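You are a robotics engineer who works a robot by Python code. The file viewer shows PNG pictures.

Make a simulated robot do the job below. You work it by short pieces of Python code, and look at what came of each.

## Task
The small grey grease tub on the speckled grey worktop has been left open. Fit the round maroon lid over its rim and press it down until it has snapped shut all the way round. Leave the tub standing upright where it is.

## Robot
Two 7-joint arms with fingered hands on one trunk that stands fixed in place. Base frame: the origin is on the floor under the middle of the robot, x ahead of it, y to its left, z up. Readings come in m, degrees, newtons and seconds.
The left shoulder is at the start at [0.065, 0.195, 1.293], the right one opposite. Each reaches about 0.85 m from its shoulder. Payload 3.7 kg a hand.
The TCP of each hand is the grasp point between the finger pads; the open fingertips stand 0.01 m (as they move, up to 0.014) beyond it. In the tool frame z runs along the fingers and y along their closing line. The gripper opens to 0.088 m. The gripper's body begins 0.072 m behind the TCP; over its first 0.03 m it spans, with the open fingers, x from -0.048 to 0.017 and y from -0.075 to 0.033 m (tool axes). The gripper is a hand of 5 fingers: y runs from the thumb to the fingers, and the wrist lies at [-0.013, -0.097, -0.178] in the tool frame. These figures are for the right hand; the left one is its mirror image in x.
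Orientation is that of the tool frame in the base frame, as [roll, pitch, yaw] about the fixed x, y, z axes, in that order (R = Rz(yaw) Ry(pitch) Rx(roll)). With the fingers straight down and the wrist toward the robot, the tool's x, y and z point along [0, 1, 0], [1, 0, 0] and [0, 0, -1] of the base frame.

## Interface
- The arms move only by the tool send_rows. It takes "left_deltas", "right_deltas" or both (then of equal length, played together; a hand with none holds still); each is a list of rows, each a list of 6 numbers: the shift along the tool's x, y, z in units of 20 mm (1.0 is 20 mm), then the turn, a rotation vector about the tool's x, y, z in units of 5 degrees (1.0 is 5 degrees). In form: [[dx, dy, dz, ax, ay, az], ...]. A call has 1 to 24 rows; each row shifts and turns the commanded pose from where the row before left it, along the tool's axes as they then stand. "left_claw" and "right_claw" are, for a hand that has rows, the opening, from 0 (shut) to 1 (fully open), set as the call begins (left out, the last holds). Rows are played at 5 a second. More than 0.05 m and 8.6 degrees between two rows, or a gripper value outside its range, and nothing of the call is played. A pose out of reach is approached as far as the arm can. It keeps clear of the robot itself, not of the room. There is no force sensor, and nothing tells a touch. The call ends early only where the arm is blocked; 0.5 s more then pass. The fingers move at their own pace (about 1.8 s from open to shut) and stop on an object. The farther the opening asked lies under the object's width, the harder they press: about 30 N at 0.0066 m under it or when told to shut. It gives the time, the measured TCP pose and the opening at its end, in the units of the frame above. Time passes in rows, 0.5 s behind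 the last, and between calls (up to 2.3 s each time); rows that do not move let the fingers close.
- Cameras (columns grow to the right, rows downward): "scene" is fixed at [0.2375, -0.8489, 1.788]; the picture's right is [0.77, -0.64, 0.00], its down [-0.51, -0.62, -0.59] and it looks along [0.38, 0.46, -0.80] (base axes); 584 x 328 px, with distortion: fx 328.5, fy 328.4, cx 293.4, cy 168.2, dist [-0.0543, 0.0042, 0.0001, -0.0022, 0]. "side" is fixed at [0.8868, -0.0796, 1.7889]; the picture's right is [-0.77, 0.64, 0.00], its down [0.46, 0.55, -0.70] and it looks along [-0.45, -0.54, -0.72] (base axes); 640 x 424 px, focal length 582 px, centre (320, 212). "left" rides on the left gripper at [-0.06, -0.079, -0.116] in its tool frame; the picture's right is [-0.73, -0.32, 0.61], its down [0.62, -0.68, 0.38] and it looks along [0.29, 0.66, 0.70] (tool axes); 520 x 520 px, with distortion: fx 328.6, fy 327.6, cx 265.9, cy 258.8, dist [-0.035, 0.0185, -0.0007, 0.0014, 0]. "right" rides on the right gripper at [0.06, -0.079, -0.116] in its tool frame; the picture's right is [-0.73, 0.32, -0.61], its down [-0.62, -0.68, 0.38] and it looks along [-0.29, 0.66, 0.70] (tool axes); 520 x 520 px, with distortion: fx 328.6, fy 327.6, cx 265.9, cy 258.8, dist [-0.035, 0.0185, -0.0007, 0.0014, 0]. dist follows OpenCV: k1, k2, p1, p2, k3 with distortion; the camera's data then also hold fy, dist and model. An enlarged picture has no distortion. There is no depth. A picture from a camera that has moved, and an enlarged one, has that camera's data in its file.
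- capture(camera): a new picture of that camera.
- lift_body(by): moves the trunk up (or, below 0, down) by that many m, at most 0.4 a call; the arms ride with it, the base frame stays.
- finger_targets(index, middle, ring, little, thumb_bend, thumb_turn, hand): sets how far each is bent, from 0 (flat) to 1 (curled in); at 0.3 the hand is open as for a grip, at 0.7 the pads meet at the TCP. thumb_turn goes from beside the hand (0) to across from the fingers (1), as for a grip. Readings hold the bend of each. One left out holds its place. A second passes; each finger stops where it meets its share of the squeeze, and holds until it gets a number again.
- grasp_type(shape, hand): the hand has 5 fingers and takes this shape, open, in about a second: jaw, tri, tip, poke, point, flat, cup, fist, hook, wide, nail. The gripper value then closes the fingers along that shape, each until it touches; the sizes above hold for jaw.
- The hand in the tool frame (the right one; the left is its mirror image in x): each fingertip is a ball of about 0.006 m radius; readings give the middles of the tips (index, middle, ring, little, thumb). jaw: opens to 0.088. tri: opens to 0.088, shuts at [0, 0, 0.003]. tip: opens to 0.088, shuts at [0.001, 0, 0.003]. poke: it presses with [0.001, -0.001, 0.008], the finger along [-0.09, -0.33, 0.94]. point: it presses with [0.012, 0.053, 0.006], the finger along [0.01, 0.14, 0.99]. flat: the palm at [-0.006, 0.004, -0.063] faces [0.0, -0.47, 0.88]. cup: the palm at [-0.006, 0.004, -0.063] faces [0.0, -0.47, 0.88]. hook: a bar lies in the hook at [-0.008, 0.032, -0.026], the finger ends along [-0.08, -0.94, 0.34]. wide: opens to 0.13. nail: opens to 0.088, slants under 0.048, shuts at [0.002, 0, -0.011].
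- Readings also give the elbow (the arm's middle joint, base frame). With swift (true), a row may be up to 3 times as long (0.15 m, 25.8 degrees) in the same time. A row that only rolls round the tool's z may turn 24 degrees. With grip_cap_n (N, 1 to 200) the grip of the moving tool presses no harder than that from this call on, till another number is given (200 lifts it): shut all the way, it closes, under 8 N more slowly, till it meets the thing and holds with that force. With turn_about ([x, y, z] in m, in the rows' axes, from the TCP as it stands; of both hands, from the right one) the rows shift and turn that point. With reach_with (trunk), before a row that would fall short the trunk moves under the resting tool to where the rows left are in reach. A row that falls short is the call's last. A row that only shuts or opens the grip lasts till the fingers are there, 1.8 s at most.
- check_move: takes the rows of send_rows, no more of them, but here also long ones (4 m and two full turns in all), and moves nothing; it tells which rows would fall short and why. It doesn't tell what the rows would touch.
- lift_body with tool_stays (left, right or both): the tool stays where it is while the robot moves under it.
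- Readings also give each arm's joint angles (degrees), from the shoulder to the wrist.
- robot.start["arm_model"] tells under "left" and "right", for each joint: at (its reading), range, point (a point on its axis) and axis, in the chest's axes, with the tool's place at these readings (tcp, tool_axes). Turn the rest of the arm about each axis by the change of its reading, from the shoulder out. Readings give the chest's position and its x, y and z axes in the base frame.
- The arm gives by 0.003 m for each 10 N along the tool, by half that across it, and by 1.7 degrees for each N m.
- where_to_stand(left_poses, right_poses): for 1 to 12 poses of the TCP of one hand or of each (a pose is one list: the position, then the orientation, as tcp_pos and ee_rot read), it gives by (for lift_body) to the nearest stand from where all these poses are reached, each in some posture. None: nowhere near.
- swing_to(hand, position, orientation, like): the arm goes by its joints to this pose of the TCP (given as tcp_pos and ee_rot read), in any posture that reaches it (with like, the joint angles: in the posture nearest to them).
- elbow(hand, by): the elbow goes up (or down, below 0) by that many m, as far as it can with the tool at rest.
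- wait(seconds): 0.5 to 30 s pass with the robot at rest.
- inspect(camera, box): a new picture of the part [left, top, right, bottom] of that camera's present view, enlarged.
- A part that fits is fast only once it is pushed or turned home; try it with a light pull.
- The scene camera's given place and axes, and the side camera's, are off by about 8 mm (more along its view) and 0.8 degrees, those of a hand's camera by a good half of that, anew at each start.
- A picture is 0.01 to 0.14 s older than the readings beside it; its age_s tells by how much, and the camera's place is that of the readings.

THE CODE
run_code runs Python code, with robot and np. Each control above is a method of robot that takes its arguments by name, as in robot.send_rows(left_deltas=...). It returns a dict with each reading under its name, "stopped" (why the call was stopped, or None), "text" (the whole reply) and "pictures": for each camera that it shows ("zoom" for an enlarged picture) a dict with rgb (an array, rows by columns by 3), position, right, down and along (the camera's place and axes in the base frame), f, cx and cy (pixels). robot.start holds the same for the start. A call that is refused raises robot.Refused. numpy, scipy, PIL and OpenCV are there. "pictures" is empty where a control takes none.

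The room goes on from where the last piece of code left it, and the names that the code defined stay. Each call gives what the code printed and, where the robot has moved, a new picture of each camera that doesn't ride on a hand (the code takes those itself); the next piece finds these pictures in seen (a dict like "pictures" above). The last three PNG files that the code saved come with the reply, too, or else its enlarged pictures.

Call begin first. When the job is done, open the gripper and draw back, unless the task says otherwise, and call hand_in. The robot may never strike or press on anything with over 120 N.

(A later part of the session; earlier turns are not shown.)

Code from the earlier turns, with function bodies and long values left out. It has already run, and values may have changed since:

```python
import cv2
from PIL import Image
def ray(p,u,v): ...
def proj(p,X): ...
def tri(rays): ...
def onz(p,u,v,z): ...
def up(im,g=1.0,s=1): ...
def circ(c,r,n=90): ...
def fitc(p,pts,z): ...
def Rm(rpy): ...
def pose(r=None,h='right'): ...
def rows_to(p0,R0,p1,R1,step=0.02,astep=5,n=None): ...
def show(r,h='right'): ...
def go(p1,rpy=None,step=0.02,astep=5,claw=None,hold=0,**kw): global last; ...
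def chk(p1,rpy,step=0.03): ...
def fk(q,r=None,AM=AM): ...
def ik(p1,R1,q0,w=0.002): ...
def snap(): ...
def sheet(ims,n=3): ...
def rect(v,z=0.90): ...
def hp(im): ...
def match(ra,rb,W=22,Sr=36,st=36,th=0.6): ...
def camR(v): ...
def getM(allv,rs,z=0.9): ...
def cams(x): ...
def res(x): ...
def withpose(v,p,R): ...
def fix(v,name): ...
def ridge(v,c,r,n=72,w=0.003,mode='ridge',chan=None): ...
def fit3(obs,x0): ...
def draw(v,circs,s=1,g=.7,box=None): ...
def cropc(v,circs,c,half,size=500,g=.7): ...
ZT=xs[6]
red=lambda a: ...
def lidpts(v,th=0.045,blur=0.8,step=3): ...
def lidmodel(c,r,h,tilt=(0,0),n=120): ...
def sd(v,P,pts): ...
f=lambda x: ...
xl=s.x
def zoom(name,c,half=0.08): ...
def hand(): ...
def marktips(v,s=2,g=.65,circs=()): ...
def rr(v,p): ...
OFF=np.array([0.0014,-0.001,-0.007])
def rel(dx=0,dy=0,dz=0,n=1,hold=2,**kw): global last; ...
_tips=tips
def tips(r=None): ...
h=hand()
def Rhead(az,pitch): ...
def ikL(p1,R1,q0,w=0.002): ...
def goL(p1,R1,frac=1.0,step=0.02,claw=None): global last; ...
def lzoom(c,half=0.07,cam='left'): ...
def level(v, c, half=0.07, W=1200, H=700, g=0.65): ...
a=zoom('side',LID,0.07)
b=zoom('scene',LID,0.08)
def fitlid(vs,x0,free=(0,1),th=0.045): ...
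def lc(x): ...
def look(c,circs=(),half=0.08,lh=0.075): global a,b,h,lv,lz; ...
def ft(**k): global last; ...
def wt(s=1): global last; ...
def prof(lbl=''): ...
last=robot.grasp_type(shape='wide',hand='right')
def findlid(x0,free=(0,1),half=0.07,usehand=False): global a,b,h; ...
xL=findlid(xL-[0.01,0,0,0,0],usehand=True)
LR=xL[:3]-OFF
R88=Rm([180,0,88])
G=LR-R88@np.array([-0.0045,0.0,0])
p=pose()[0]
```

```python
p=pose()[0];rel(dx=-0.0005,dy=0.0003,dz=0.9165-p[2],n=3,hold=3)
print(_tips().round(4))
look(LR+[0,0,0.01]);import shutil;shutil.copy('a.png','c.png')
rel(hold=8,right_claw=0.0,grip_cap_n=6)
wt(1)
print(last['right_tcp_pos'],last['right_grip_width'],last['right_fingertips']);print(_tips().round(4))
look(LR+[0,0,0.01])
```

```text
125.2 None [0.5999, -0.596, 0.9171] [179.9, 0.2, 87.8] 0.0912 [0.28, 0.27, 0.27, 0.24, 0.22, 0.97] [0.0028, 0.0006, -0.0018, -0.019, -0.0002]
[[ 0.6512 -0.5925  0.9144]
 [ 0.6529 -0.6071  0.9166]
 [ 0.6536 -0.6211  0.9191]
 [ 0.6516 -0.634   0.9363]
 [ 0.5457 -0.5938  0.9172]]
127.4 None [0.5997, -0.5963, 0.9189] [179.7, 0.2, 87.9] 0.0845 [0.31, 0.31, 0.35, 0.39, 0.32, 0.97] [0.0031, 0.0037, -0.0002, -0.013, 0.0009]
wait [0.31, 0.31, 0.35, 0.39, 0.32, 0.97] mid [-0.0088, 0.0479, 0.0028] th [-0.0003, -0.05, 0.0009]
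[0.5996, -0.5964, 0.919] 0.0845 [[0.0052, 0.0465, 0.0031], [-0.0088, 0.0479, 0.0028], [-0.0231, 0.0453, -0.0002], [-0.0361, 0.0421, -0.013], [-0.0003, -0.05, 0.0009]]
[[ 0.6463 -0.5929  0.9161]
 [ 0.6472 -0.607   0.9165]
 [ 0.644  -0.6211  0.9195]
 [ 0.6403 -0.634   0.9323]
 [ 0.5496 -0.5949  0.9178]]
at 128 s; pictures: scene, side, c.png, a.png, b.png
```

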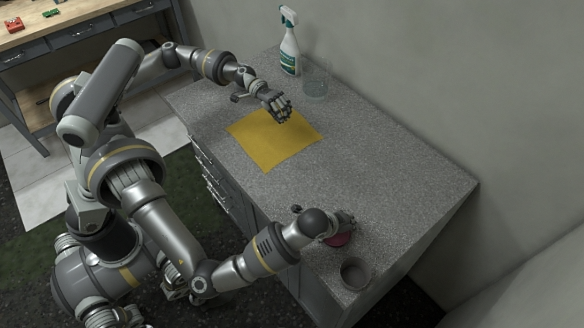

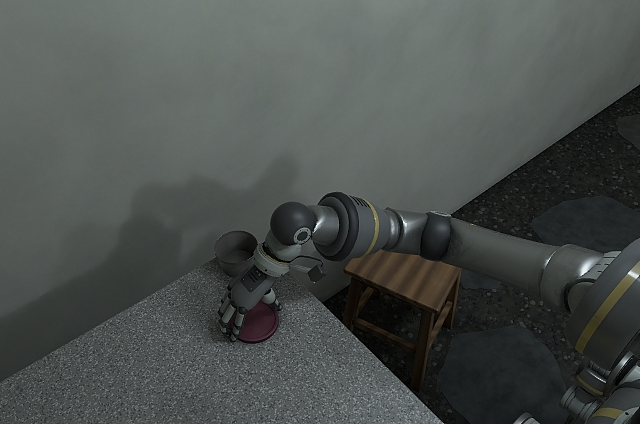

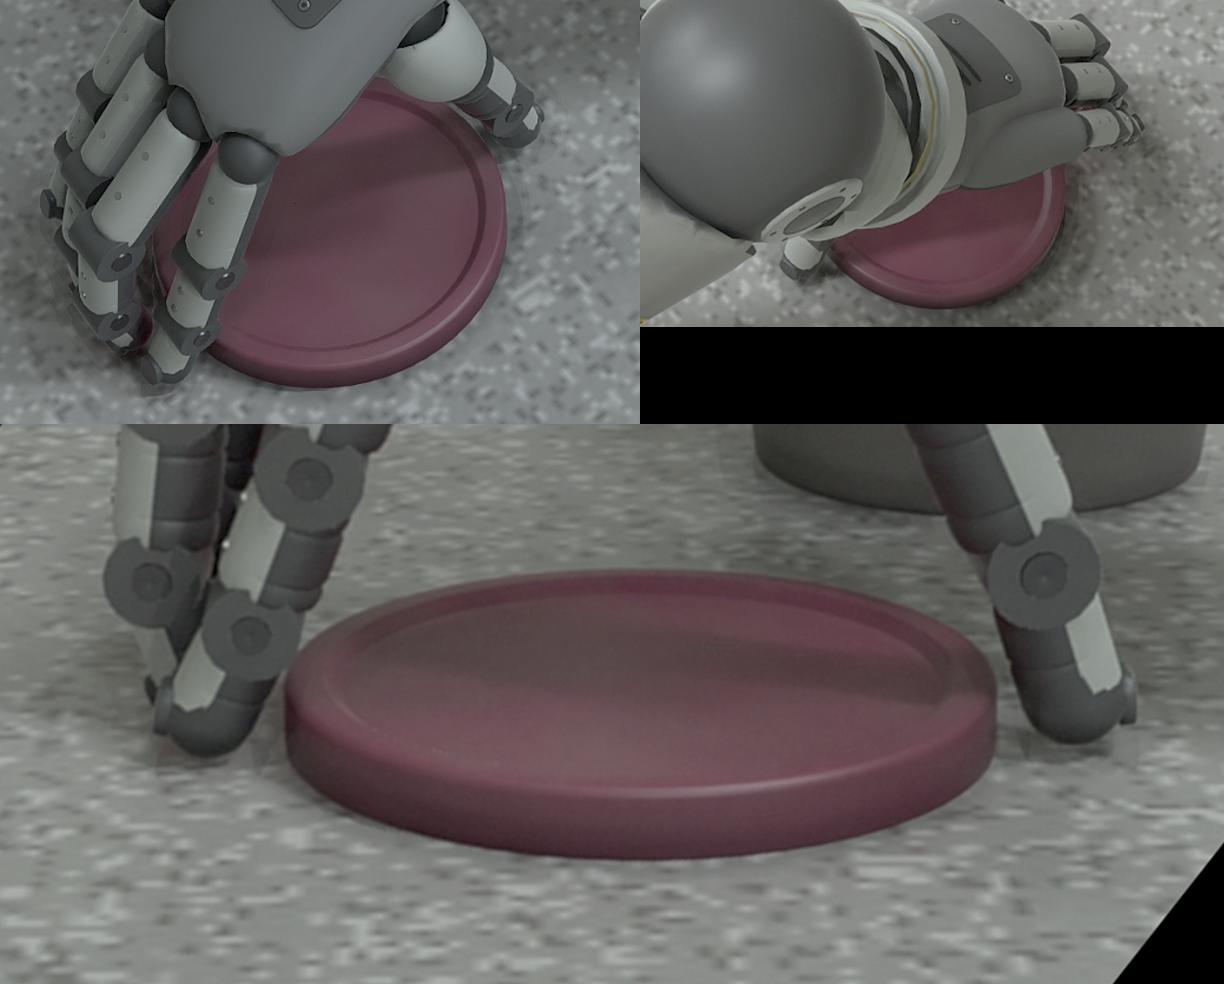

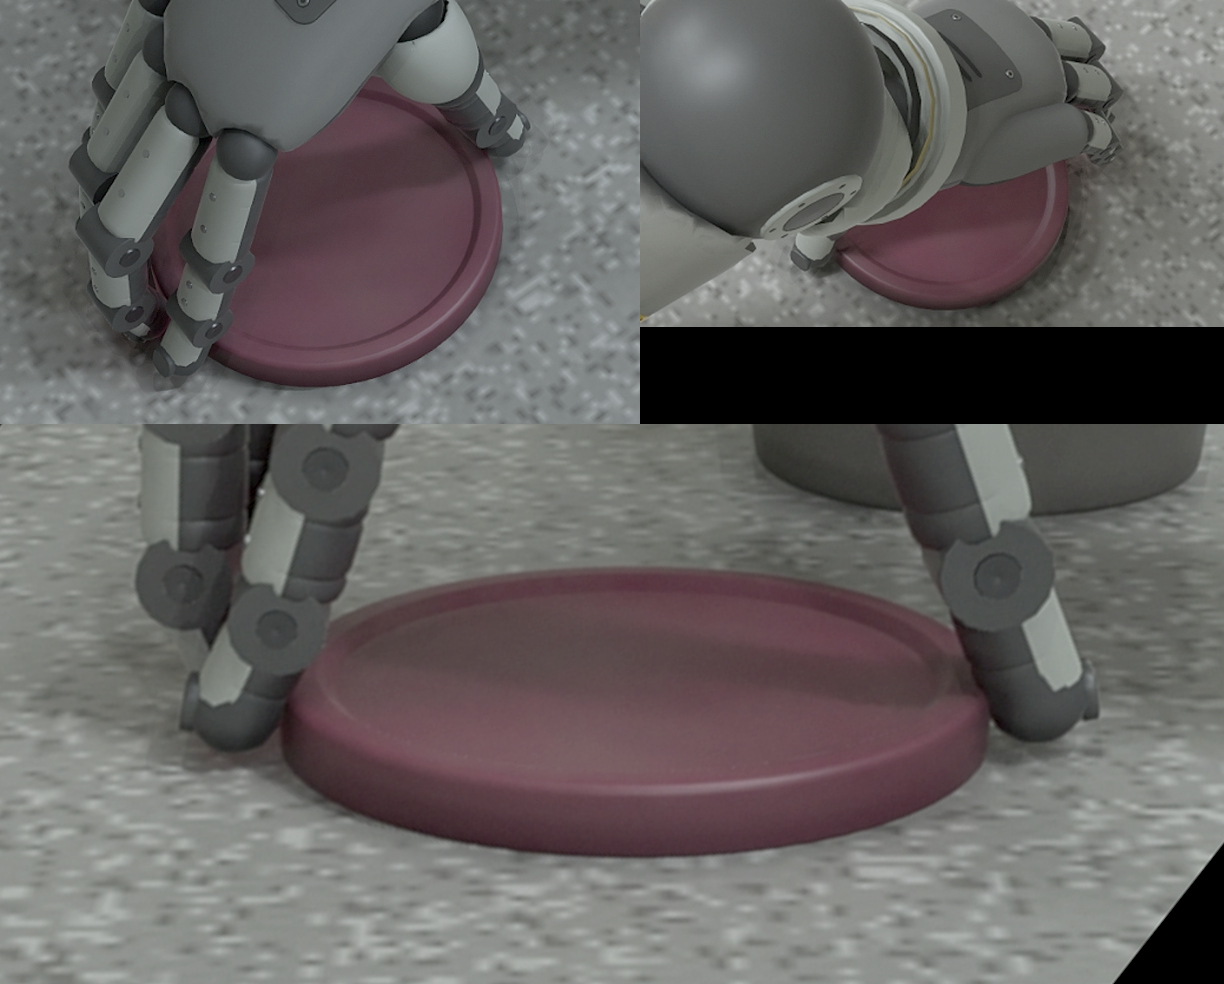

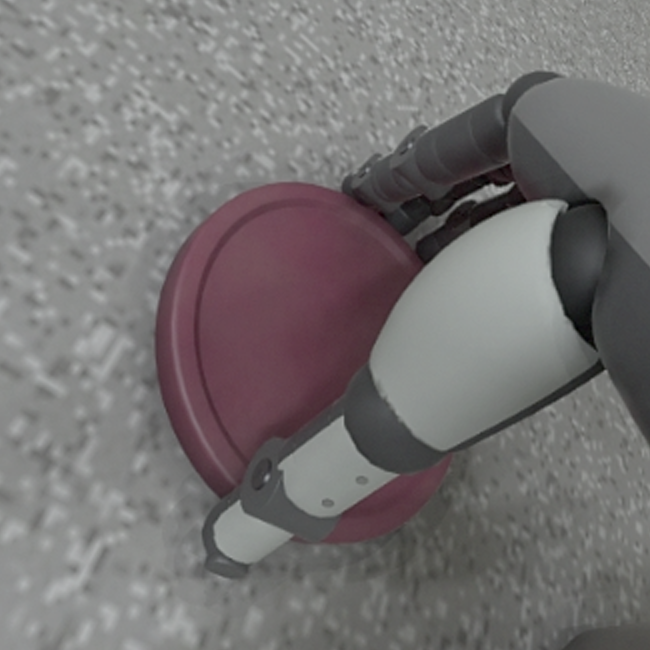

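```python
rel(dz=0.008,n=2,hold=1);print(last['right_fingertips'])
look(LR+[0,0,0.01]);shutil.copy('a.png','c.png')
wt(2);print(last['right_grip_width'])
look(LR+[0,0,0.01])
```

```text
129.2 None [0.5991, -0.5961, 0.9245] [-179.9, 0.1, 88.0] 0.084 [0.32, 0.32, 0.36, 0.39, 0.32, 0.97] [0.0031, 0.003, -0.0005, -0.013, 0.0013]
[[0.0052, 0.0465, 0.0031], [-0.0103, 0.0477, 0.003], [-0.0231, 0.0435, -0.0005], [-0.0361, 0.0421, -0.013], [0.0002, -0.0509, 0.0013]]
wait [0.32, 0.32, 0.36, 0.39, 0.32, 0.97] mid [-0.0087, 0.0479, 0.0027] th [0.0002, -0.0509, 0.0013]
0.0838
at 131 s; pictures: scene, side, c.png, a.png, b.png
```

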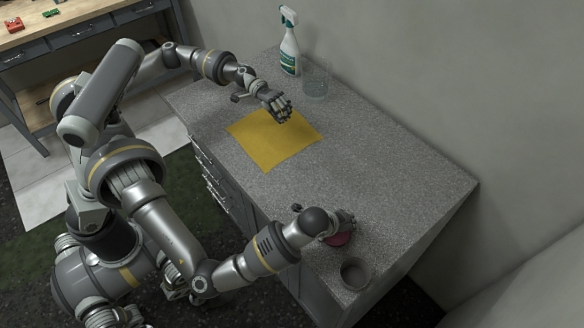

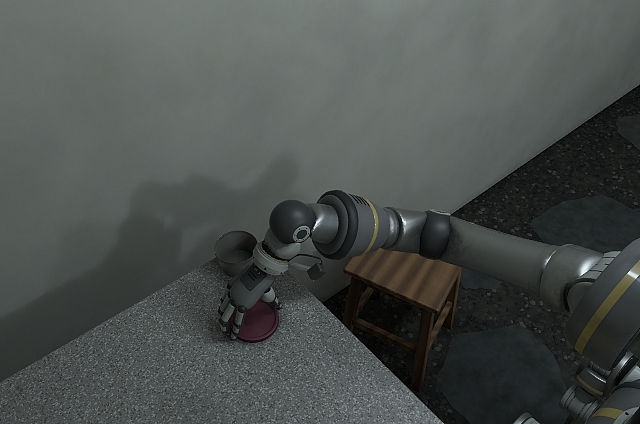

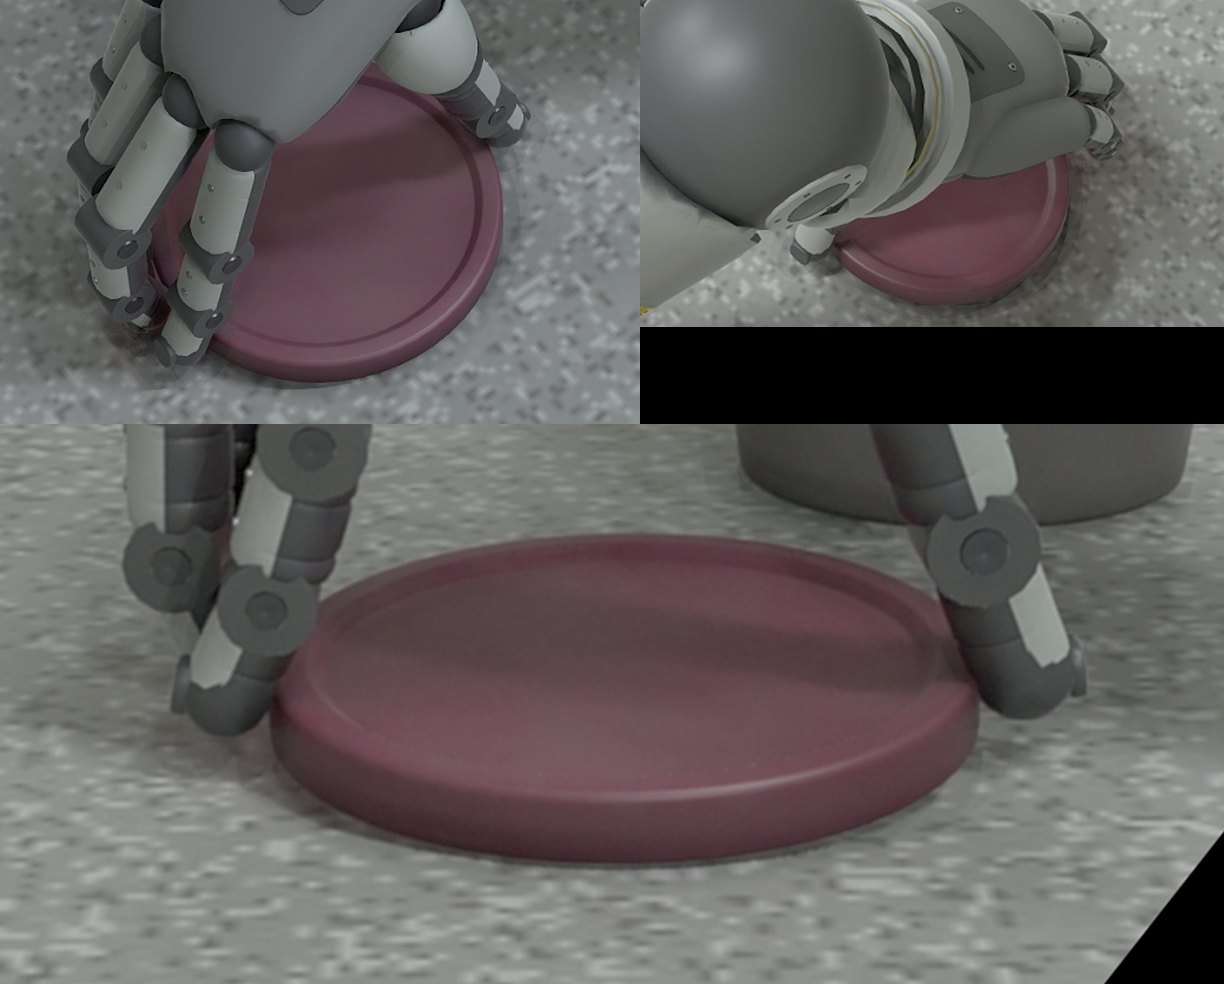

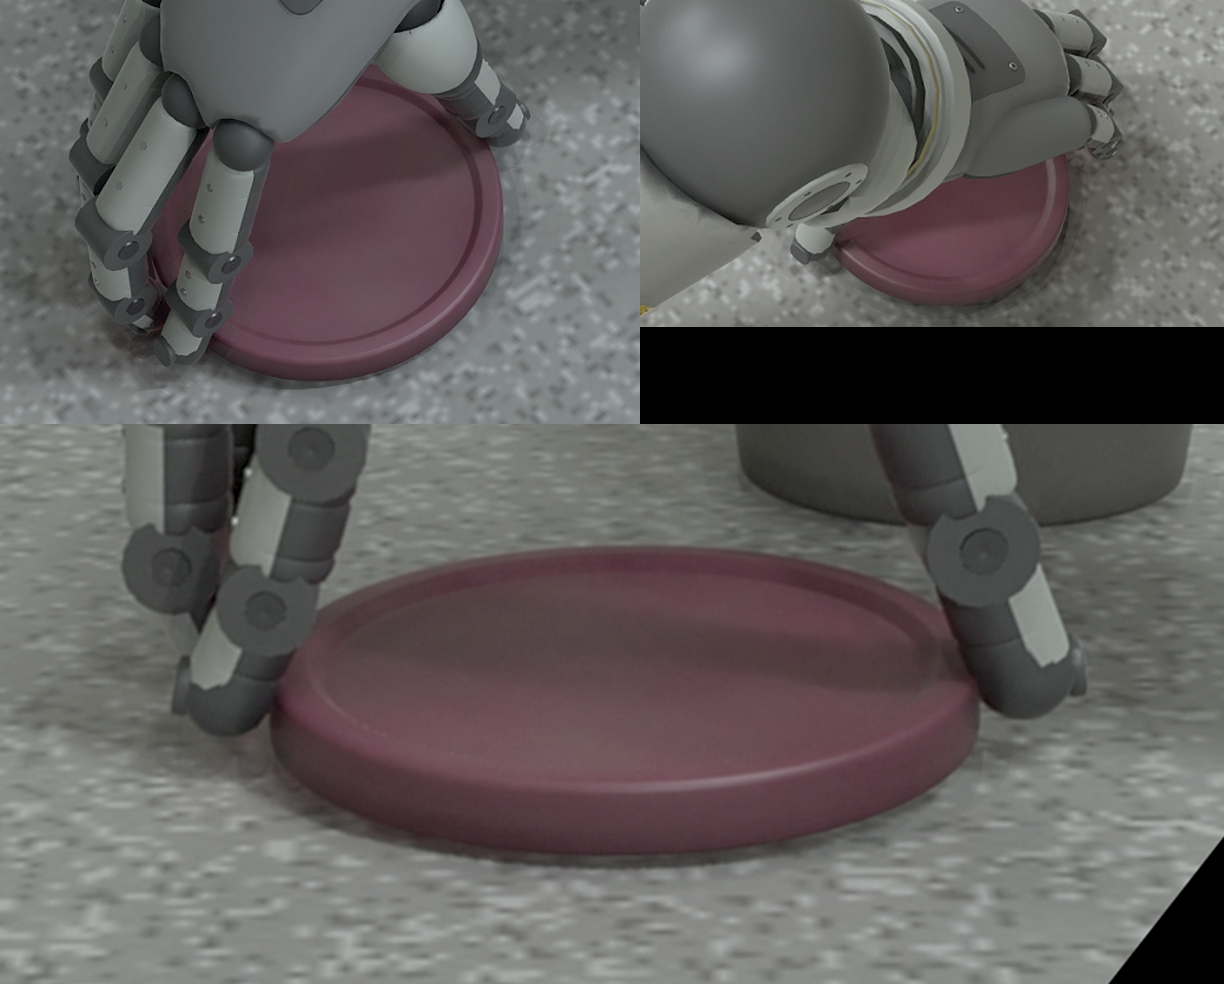

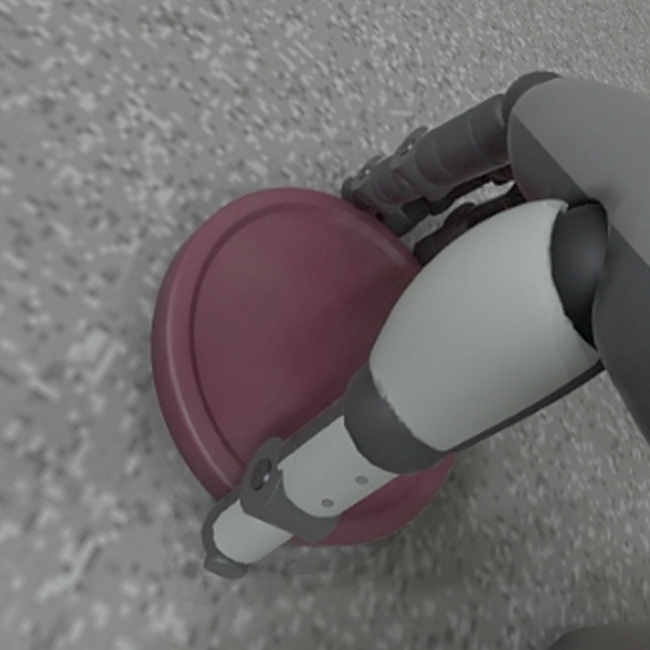

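```python
def inhand(x0,usefixed=True):
    global a,b,h,lz,lv
    a=zoom('side',x0[:3],0.08);b=zoom('scene',x0[:3],0.1);h=hand()
    x,e=fitlid([a,b,h],x0,(0,1,2,3,4))
    p,R=pose();t=R.T@(x[:3]-OFF-p)
    print('lid cam',x[:3].round(4),'tilt',np.degrees(x[3:]).round(1),'e',round(e,5),'in tool',t.round(4),'w',last['right_grip_width'])
    return x
def lc(x):
    return x
def drawlid(v,x,size=500,half=0.065):
    u,w=proj(v,x[:3])[0];d=np.linalg.norm(x[:3]-v['position']);s=size/2/(half*v['f']/d)
    Mx=np.array([[s,0,size/2-s*u],[0,s,size/2-s*w]])
    im=cv2.warpAffine(up(v['rgb'],.65),Mx,(size,size),flags=cv2.INTER_CUBIC)
    P=lidmodel(x[:3],xl[2],xl[3],x[3:5],40)
    for Q,col in ((P[:40],(0,255,0)),(P[80:],(255,255,0))):
        for a_,b_ in proj(v,Q): cv2.circle(im,(int(round(s*(a_-u)+size/2)),int(round(s*(b_-w)+size/2))),1,col,-1)
    return im
xh=inhand(xL+[0,0,0.004,0,0])
rel(dz=0.008,n=2,hold=1)
xh=inhand(xh+[0,0,0.008,0,0])
wt(4)
xh=inhand(xh)
Image.fromarray(np.hstack([drawlid(v,xh) for v in (a,b,h)])).save('c.png')
look(LR+[0,0,0.015])
```

```text
lid cam [ 0.599  -0.603   0.9062] tilt [-0.9 -0.1] e 0.00106 in tool [-0.0058 -0.0014  0.0112] w 0.0838
132.3 None [0.5995, -0.5961, 0.9316] [-179.9, 0.1, 88.0] 0.0804 [0.35, 0.35, 0.36, 0.43, 0.32, 0.98] [0.0049, 0.0029, 0.001, -0.011, 0.0035]
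lid cam [ 0.5952 -0.6039  0.903 ] tilt [ 0.7 -0.1] e 0.00074 in tool [-0.007  -0.0055  0.0216] w 0.0804
wait [0.7, 0.71, 0.71, 0.71, 0.71, 1.0] mid [-0.0102, 0.0012, 0.0031] th [-0.0017, -0.0046, 0.0018]
lid cam [ 0.5951 -0.6039  0.9031] tilt [0.6 0.2] e 0.0006 in tool [-0.0071 -0.0055  0.0213] w 0.0
at 137 s; pictures: scene, side, c.png, a.png, b.png
```

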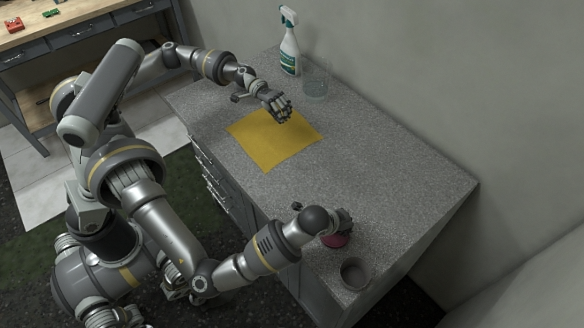

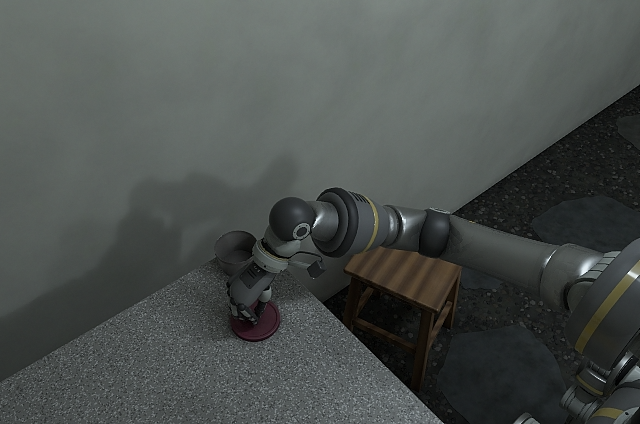

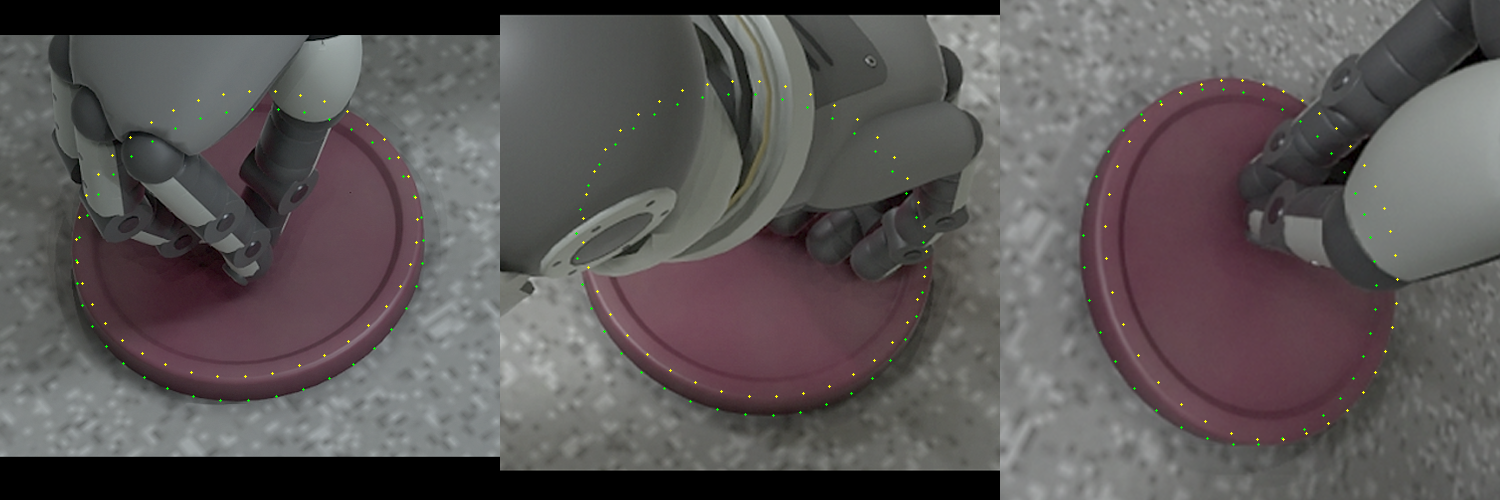

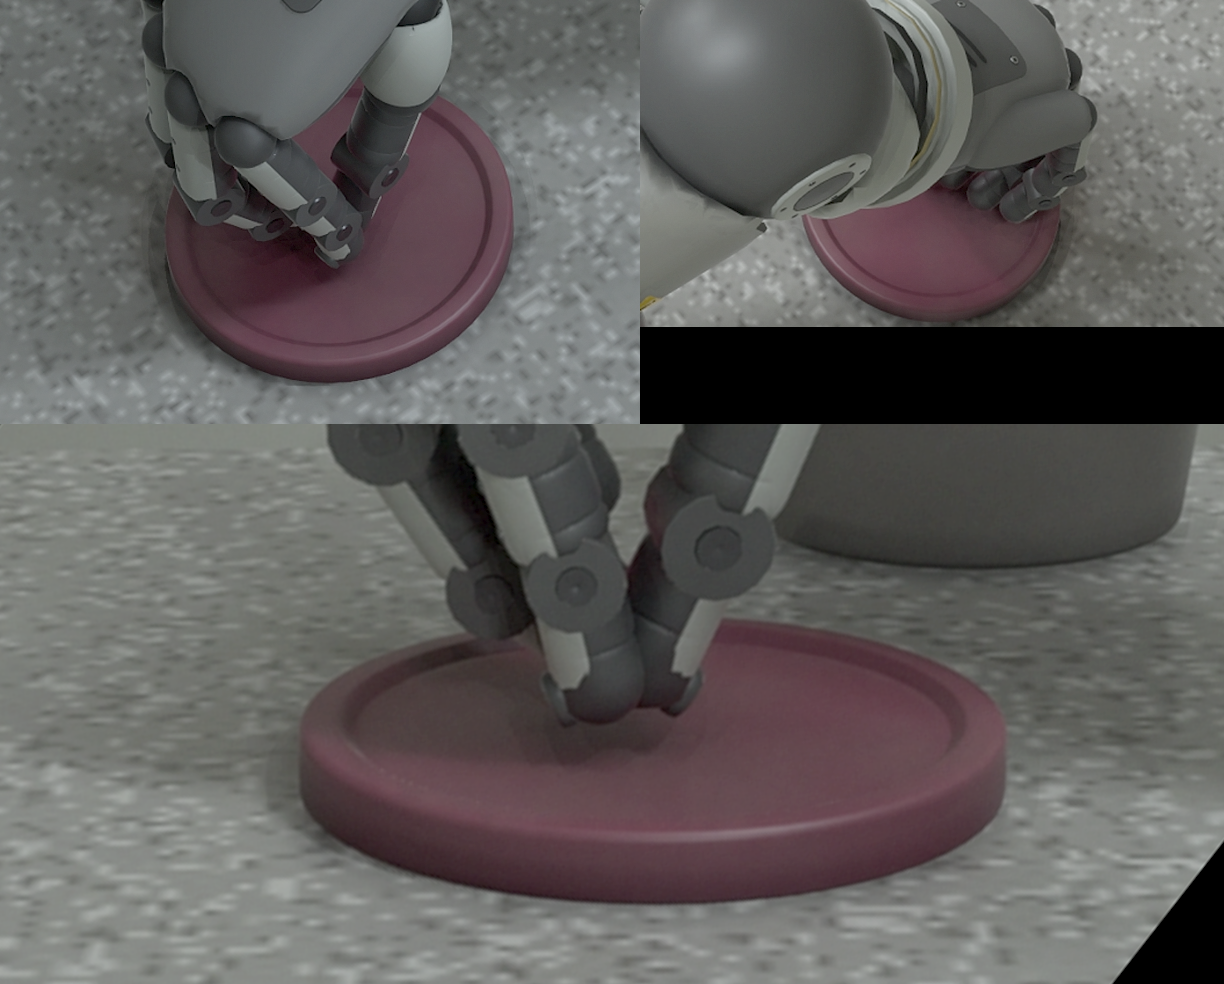

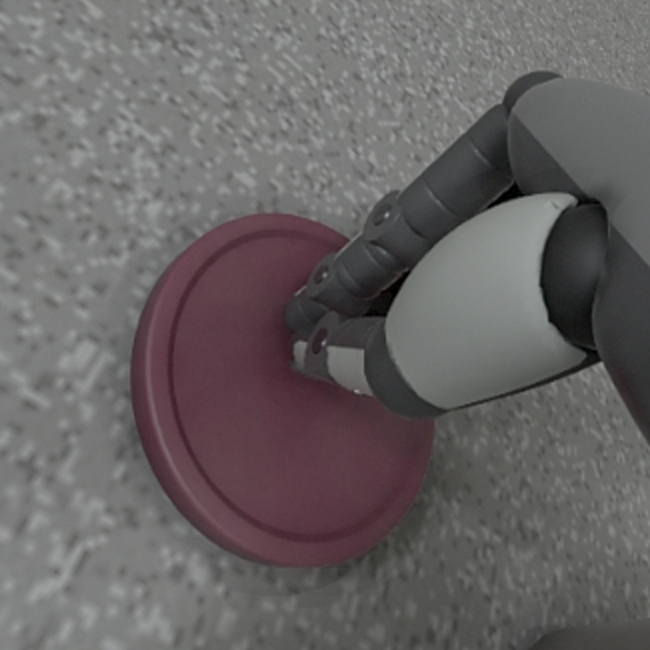

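```python
rel(dz=0.03,n=3,grip_cap_n=200)
rel(dz=0.04,n=4,right_claw=0.78)
def lc(x): return [([x[0],x[1],x[2]+xl[3]],xl[2]-.001,(255,255,0)),(x[:3],xl[2],(0,255,0))]
xL=findlid(np.array([0.595,-0.604,ZT,0,0]),usehand=True)
e1=zoom('side',np.array([0.50,-0.60,ZT]),0.09);e2=zoom('scene',np.array([0.50,-0.60,ZT]),0.11)
def edge(v):
    im=draw(v,[],2,.65)
    for x,col in ((0.48,(255,0,0)),(0.485,(0,255,0)),(0.49,(0,128,255))):
        for u,w in proj(v,np.array([[x,y,ZT] for y in np.arange(-0.68,-0.5,0.01)])):cv2.circle(im,(int(2*u+1),int(2*w+1)),2,col,-1)
    return im
Image.fromarray(edge(e1)).save('a.png');Image.fromarray(edge(e2)).save('b.png')
```

```text
138.3 None [0.5979, -0.5965, 0.9616] [-179.9, 0.1, 88.0] 0.0 [0.72, 0.71, 0.71, 0.71, 0.77, 1.0] [0.0023, 0.0031, -0.0001, -0.0102, -0.0005]
139.6 None [0.5993, -0.5935, 1.0006] [-179.8, 0.1, 88.0] 0.1004 [0.26, 0.26, 0.25, 0.19, 0.05, 0.98] [-0.0009, 0.0004, -0.0041, -0.0212, -0.0026]
lid [ 0.5953 -0.6042  0.9033  0.      0.    ] 0.00018665850147834122
at 140 s; pictures: scene, side, c.png, a.png, b.png
```

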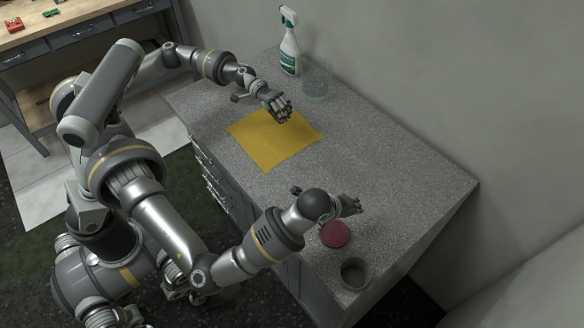

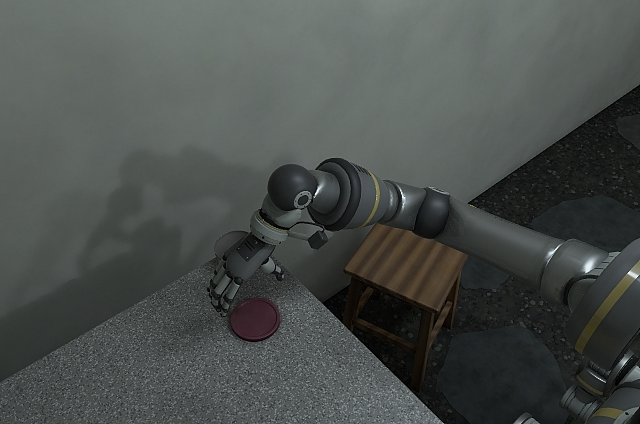

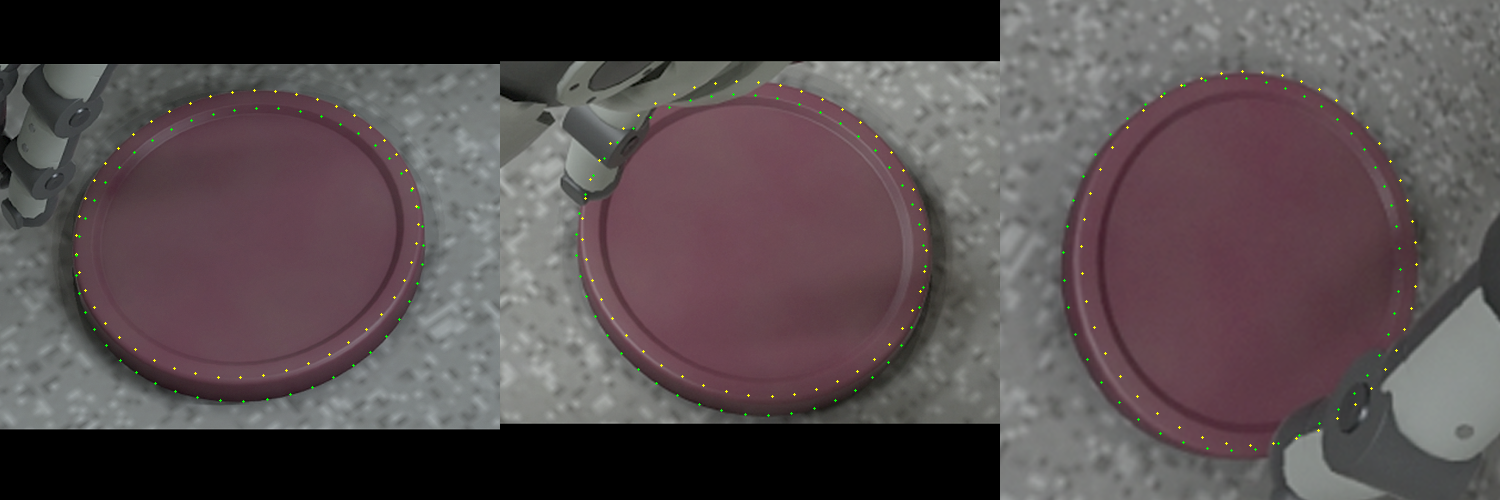

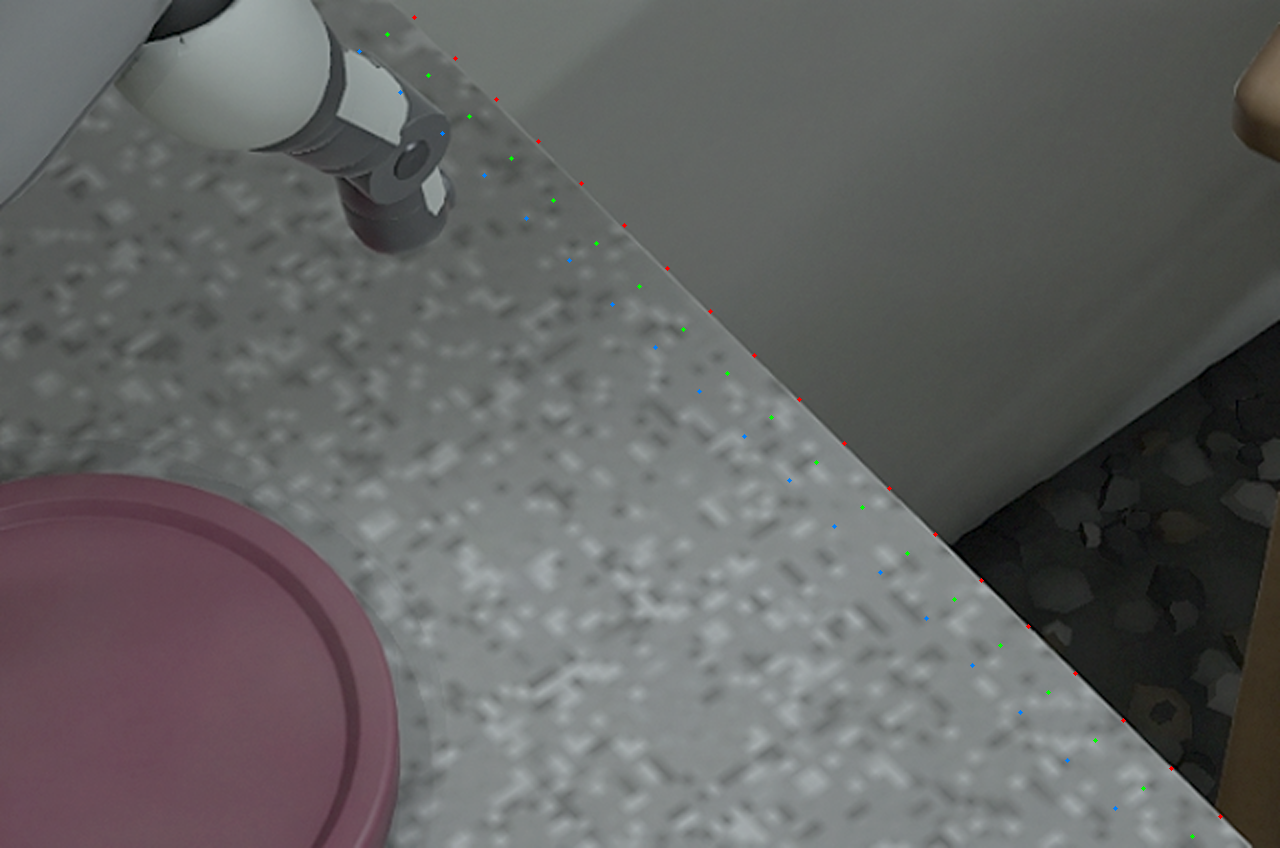

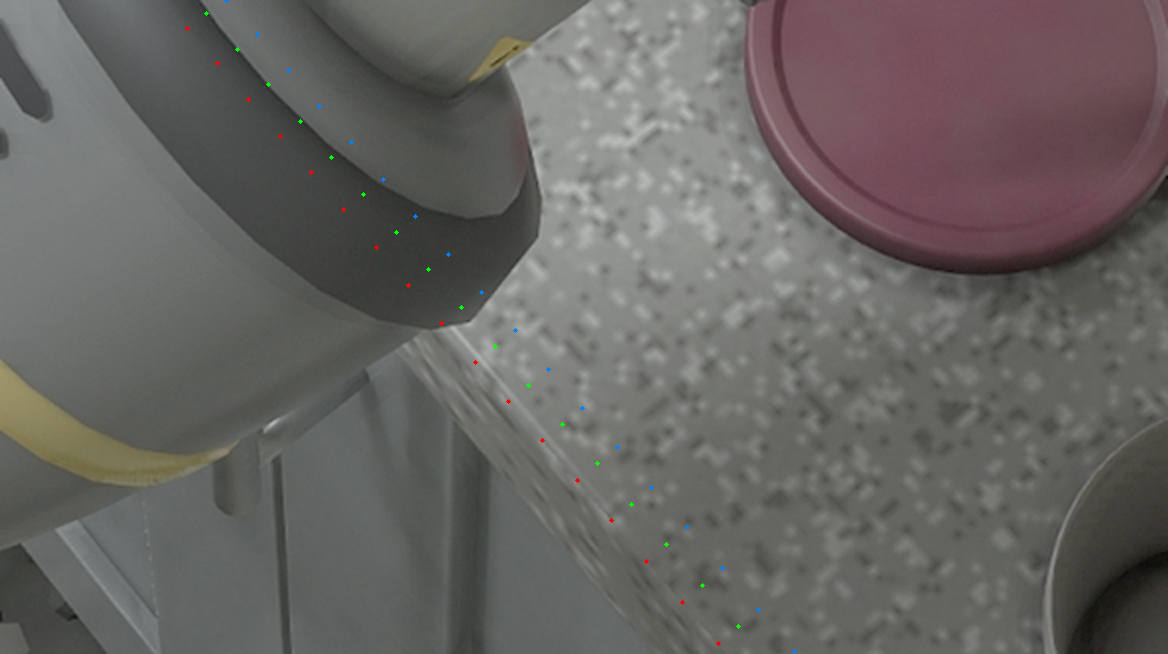

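```python
OFF=np.array([0.0014,-0.001,-0.0055])
LR=xL[:3]-OFF
R90=Rm([180,0,90])
G=LR-R90@np.array([-0.006,0.0,0]);print(G)
chk([0.51,G[1],0.92],[180,0,90])
go([G[0],G[1],0.935],R90,step=0.012,hold=2)
p=pose()[0];rel(dx=G[0]-p[0],dy=G[1]-p[1],dz=0.918-p[2],n=4)
print(_tips().round(4))
rel(dx=-0.045,n=9)
xL=findlid(xL-[0.04,0,0,0,0],usehand=True)
look(xL[:3]-OFF+[0,0,0.01])
```

```text
[ 0.59386267 -0.5971754   0.90884768]
every row is in reach
right fingertips at the last pose, as now bent (base frame): [[0.566, -0.594, 0.922], [0.566, -0.609, 0.921], [0.567, -0.622, 0.925], [0.565, -0.635, 0.942], [0.453, -0.599, 0.923]]
t 141.3 stop None pos [0.593, -0.5993, 0.9354] rot [179.9, -0.2, 89.7] w 0.1005 q [34.6, 67.5, 33.5, 87.9, 72.3, -84.0, -13.9] el [0.2408, -0.5065, 0.9695] chest [0.2, -0.0007, 1.0939]
142.6 None [0.5941, -0.597, 0.9179] [180.0, -0.2, 89.8] 0.1005 [0.26, 0.26, 0.24, 0.19, 0.05, 0.98] [-0.0009, 0.0004, -0.0041, -0.0212, -0.0026]
[[ 0.6496 -0.5919  0.9188]
 [ 0.65   -0.6076  0.9175]
 [ 0.6509 -0.6199  0.9219]
 [ 0.6481 -0.6331  0.939 ]
 [ 0.5374 -0.597   0.9205]]
144.9 None [0.5504, -0.597, 0.919] [179.9, -0.2, 89.8] 0.1005 [0.26, 0.26, 0.24, 0.19, 0.05, 0.98] [-0.0009, 0.0004, -0.0041, -0.0212, -0.0026]
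lid [ 0.5573 -0.6019  0.9033  0.      0.    ] 0.0023082517029180535
at 145 s; pictures: scene, side, c.png, a.png, b.png
```

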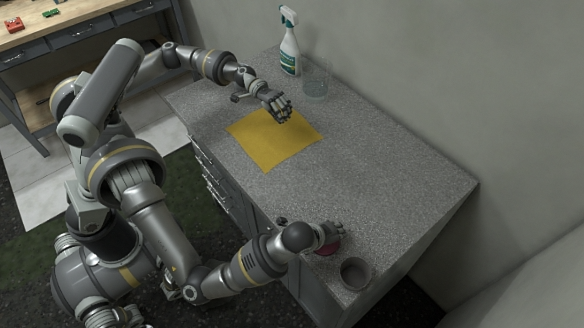

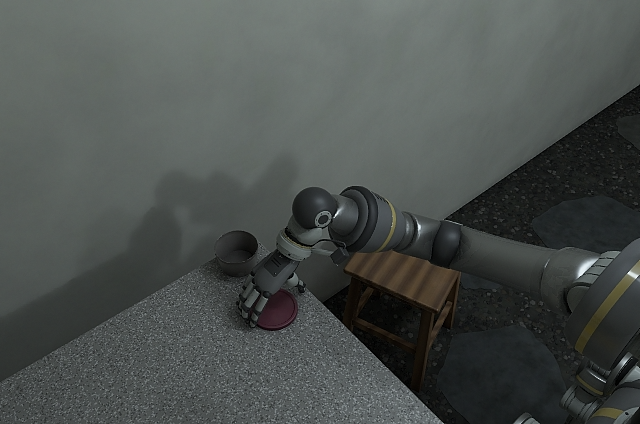

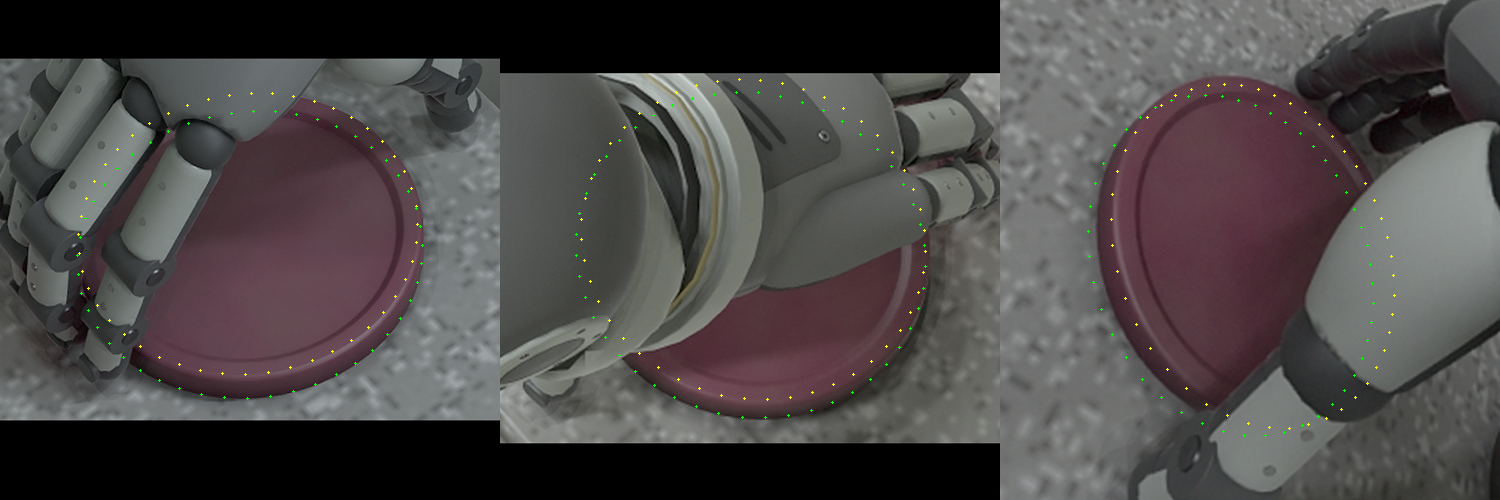

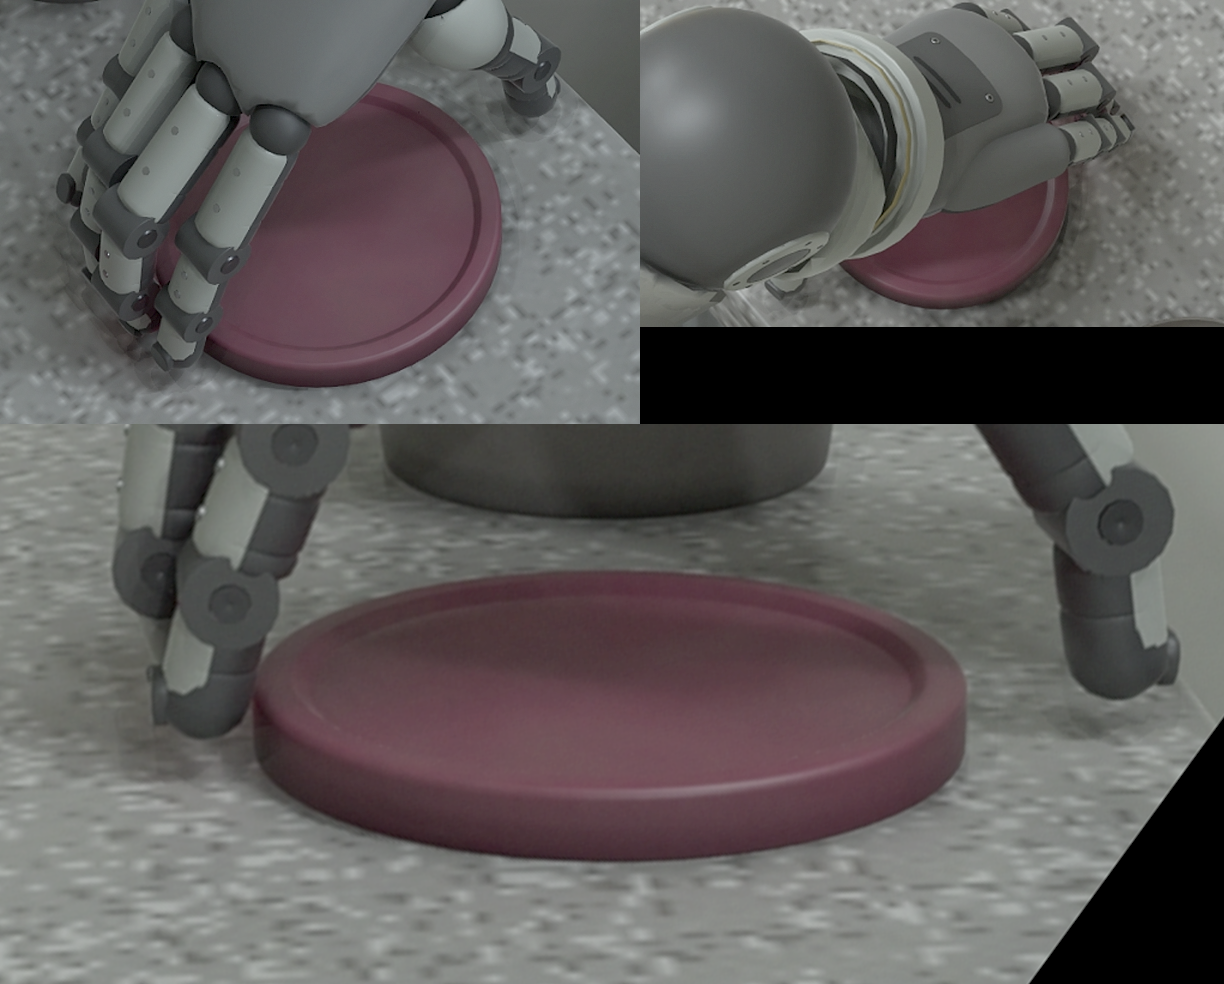

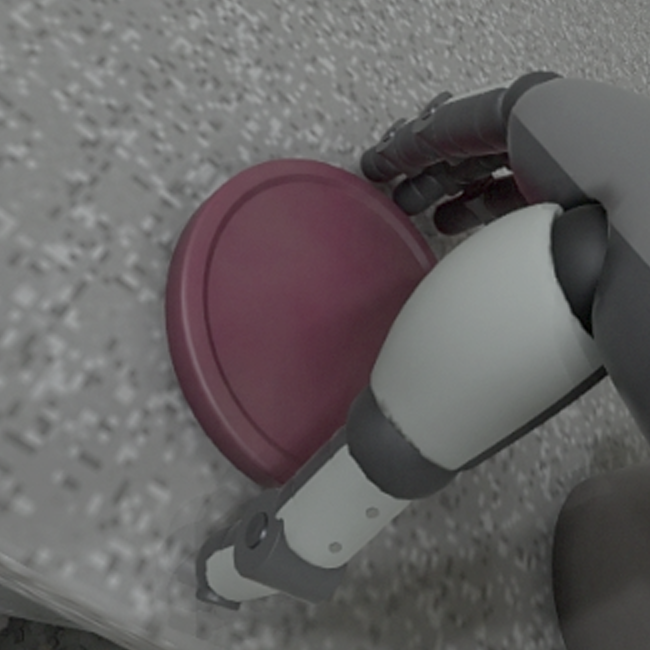

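```python
rel(dx=-0.043,n=10)
xL=findlid(xL-[0.043,0,0,0,0],usehand=False)
show(last)
look(xL[:3]-OFF+[0,0,0.01],lh=0.08)
```

```text
147.4 None [0.5059, -0.5982, 0.9192] [179.9, -0.2, 89.8] 0.1005 [0.26, 0.26, 0.24, 0.19, 0.05, 0.98] [-0.0009, 0.0004, -0.0041, -0.0212, -0.0026]
lid [ 0.5142 -0.6012  0.9033  0.      0.    ] 0.00032098048509959895
t 147.4 stop None pos [0.5059, -0.5982, 0.9192] rot [179.9, -0.2, 89.8] w 0.1005 q [21.3, 55.3, 56.7, 99.8, 69.0, -94.6, -19.0] el [0.1945, -0.484, 0.9151] chest [0.2001, -0.0008, 1.0938]
at 147 s; pictures: scene, side, c.png, a.png, b.png
```

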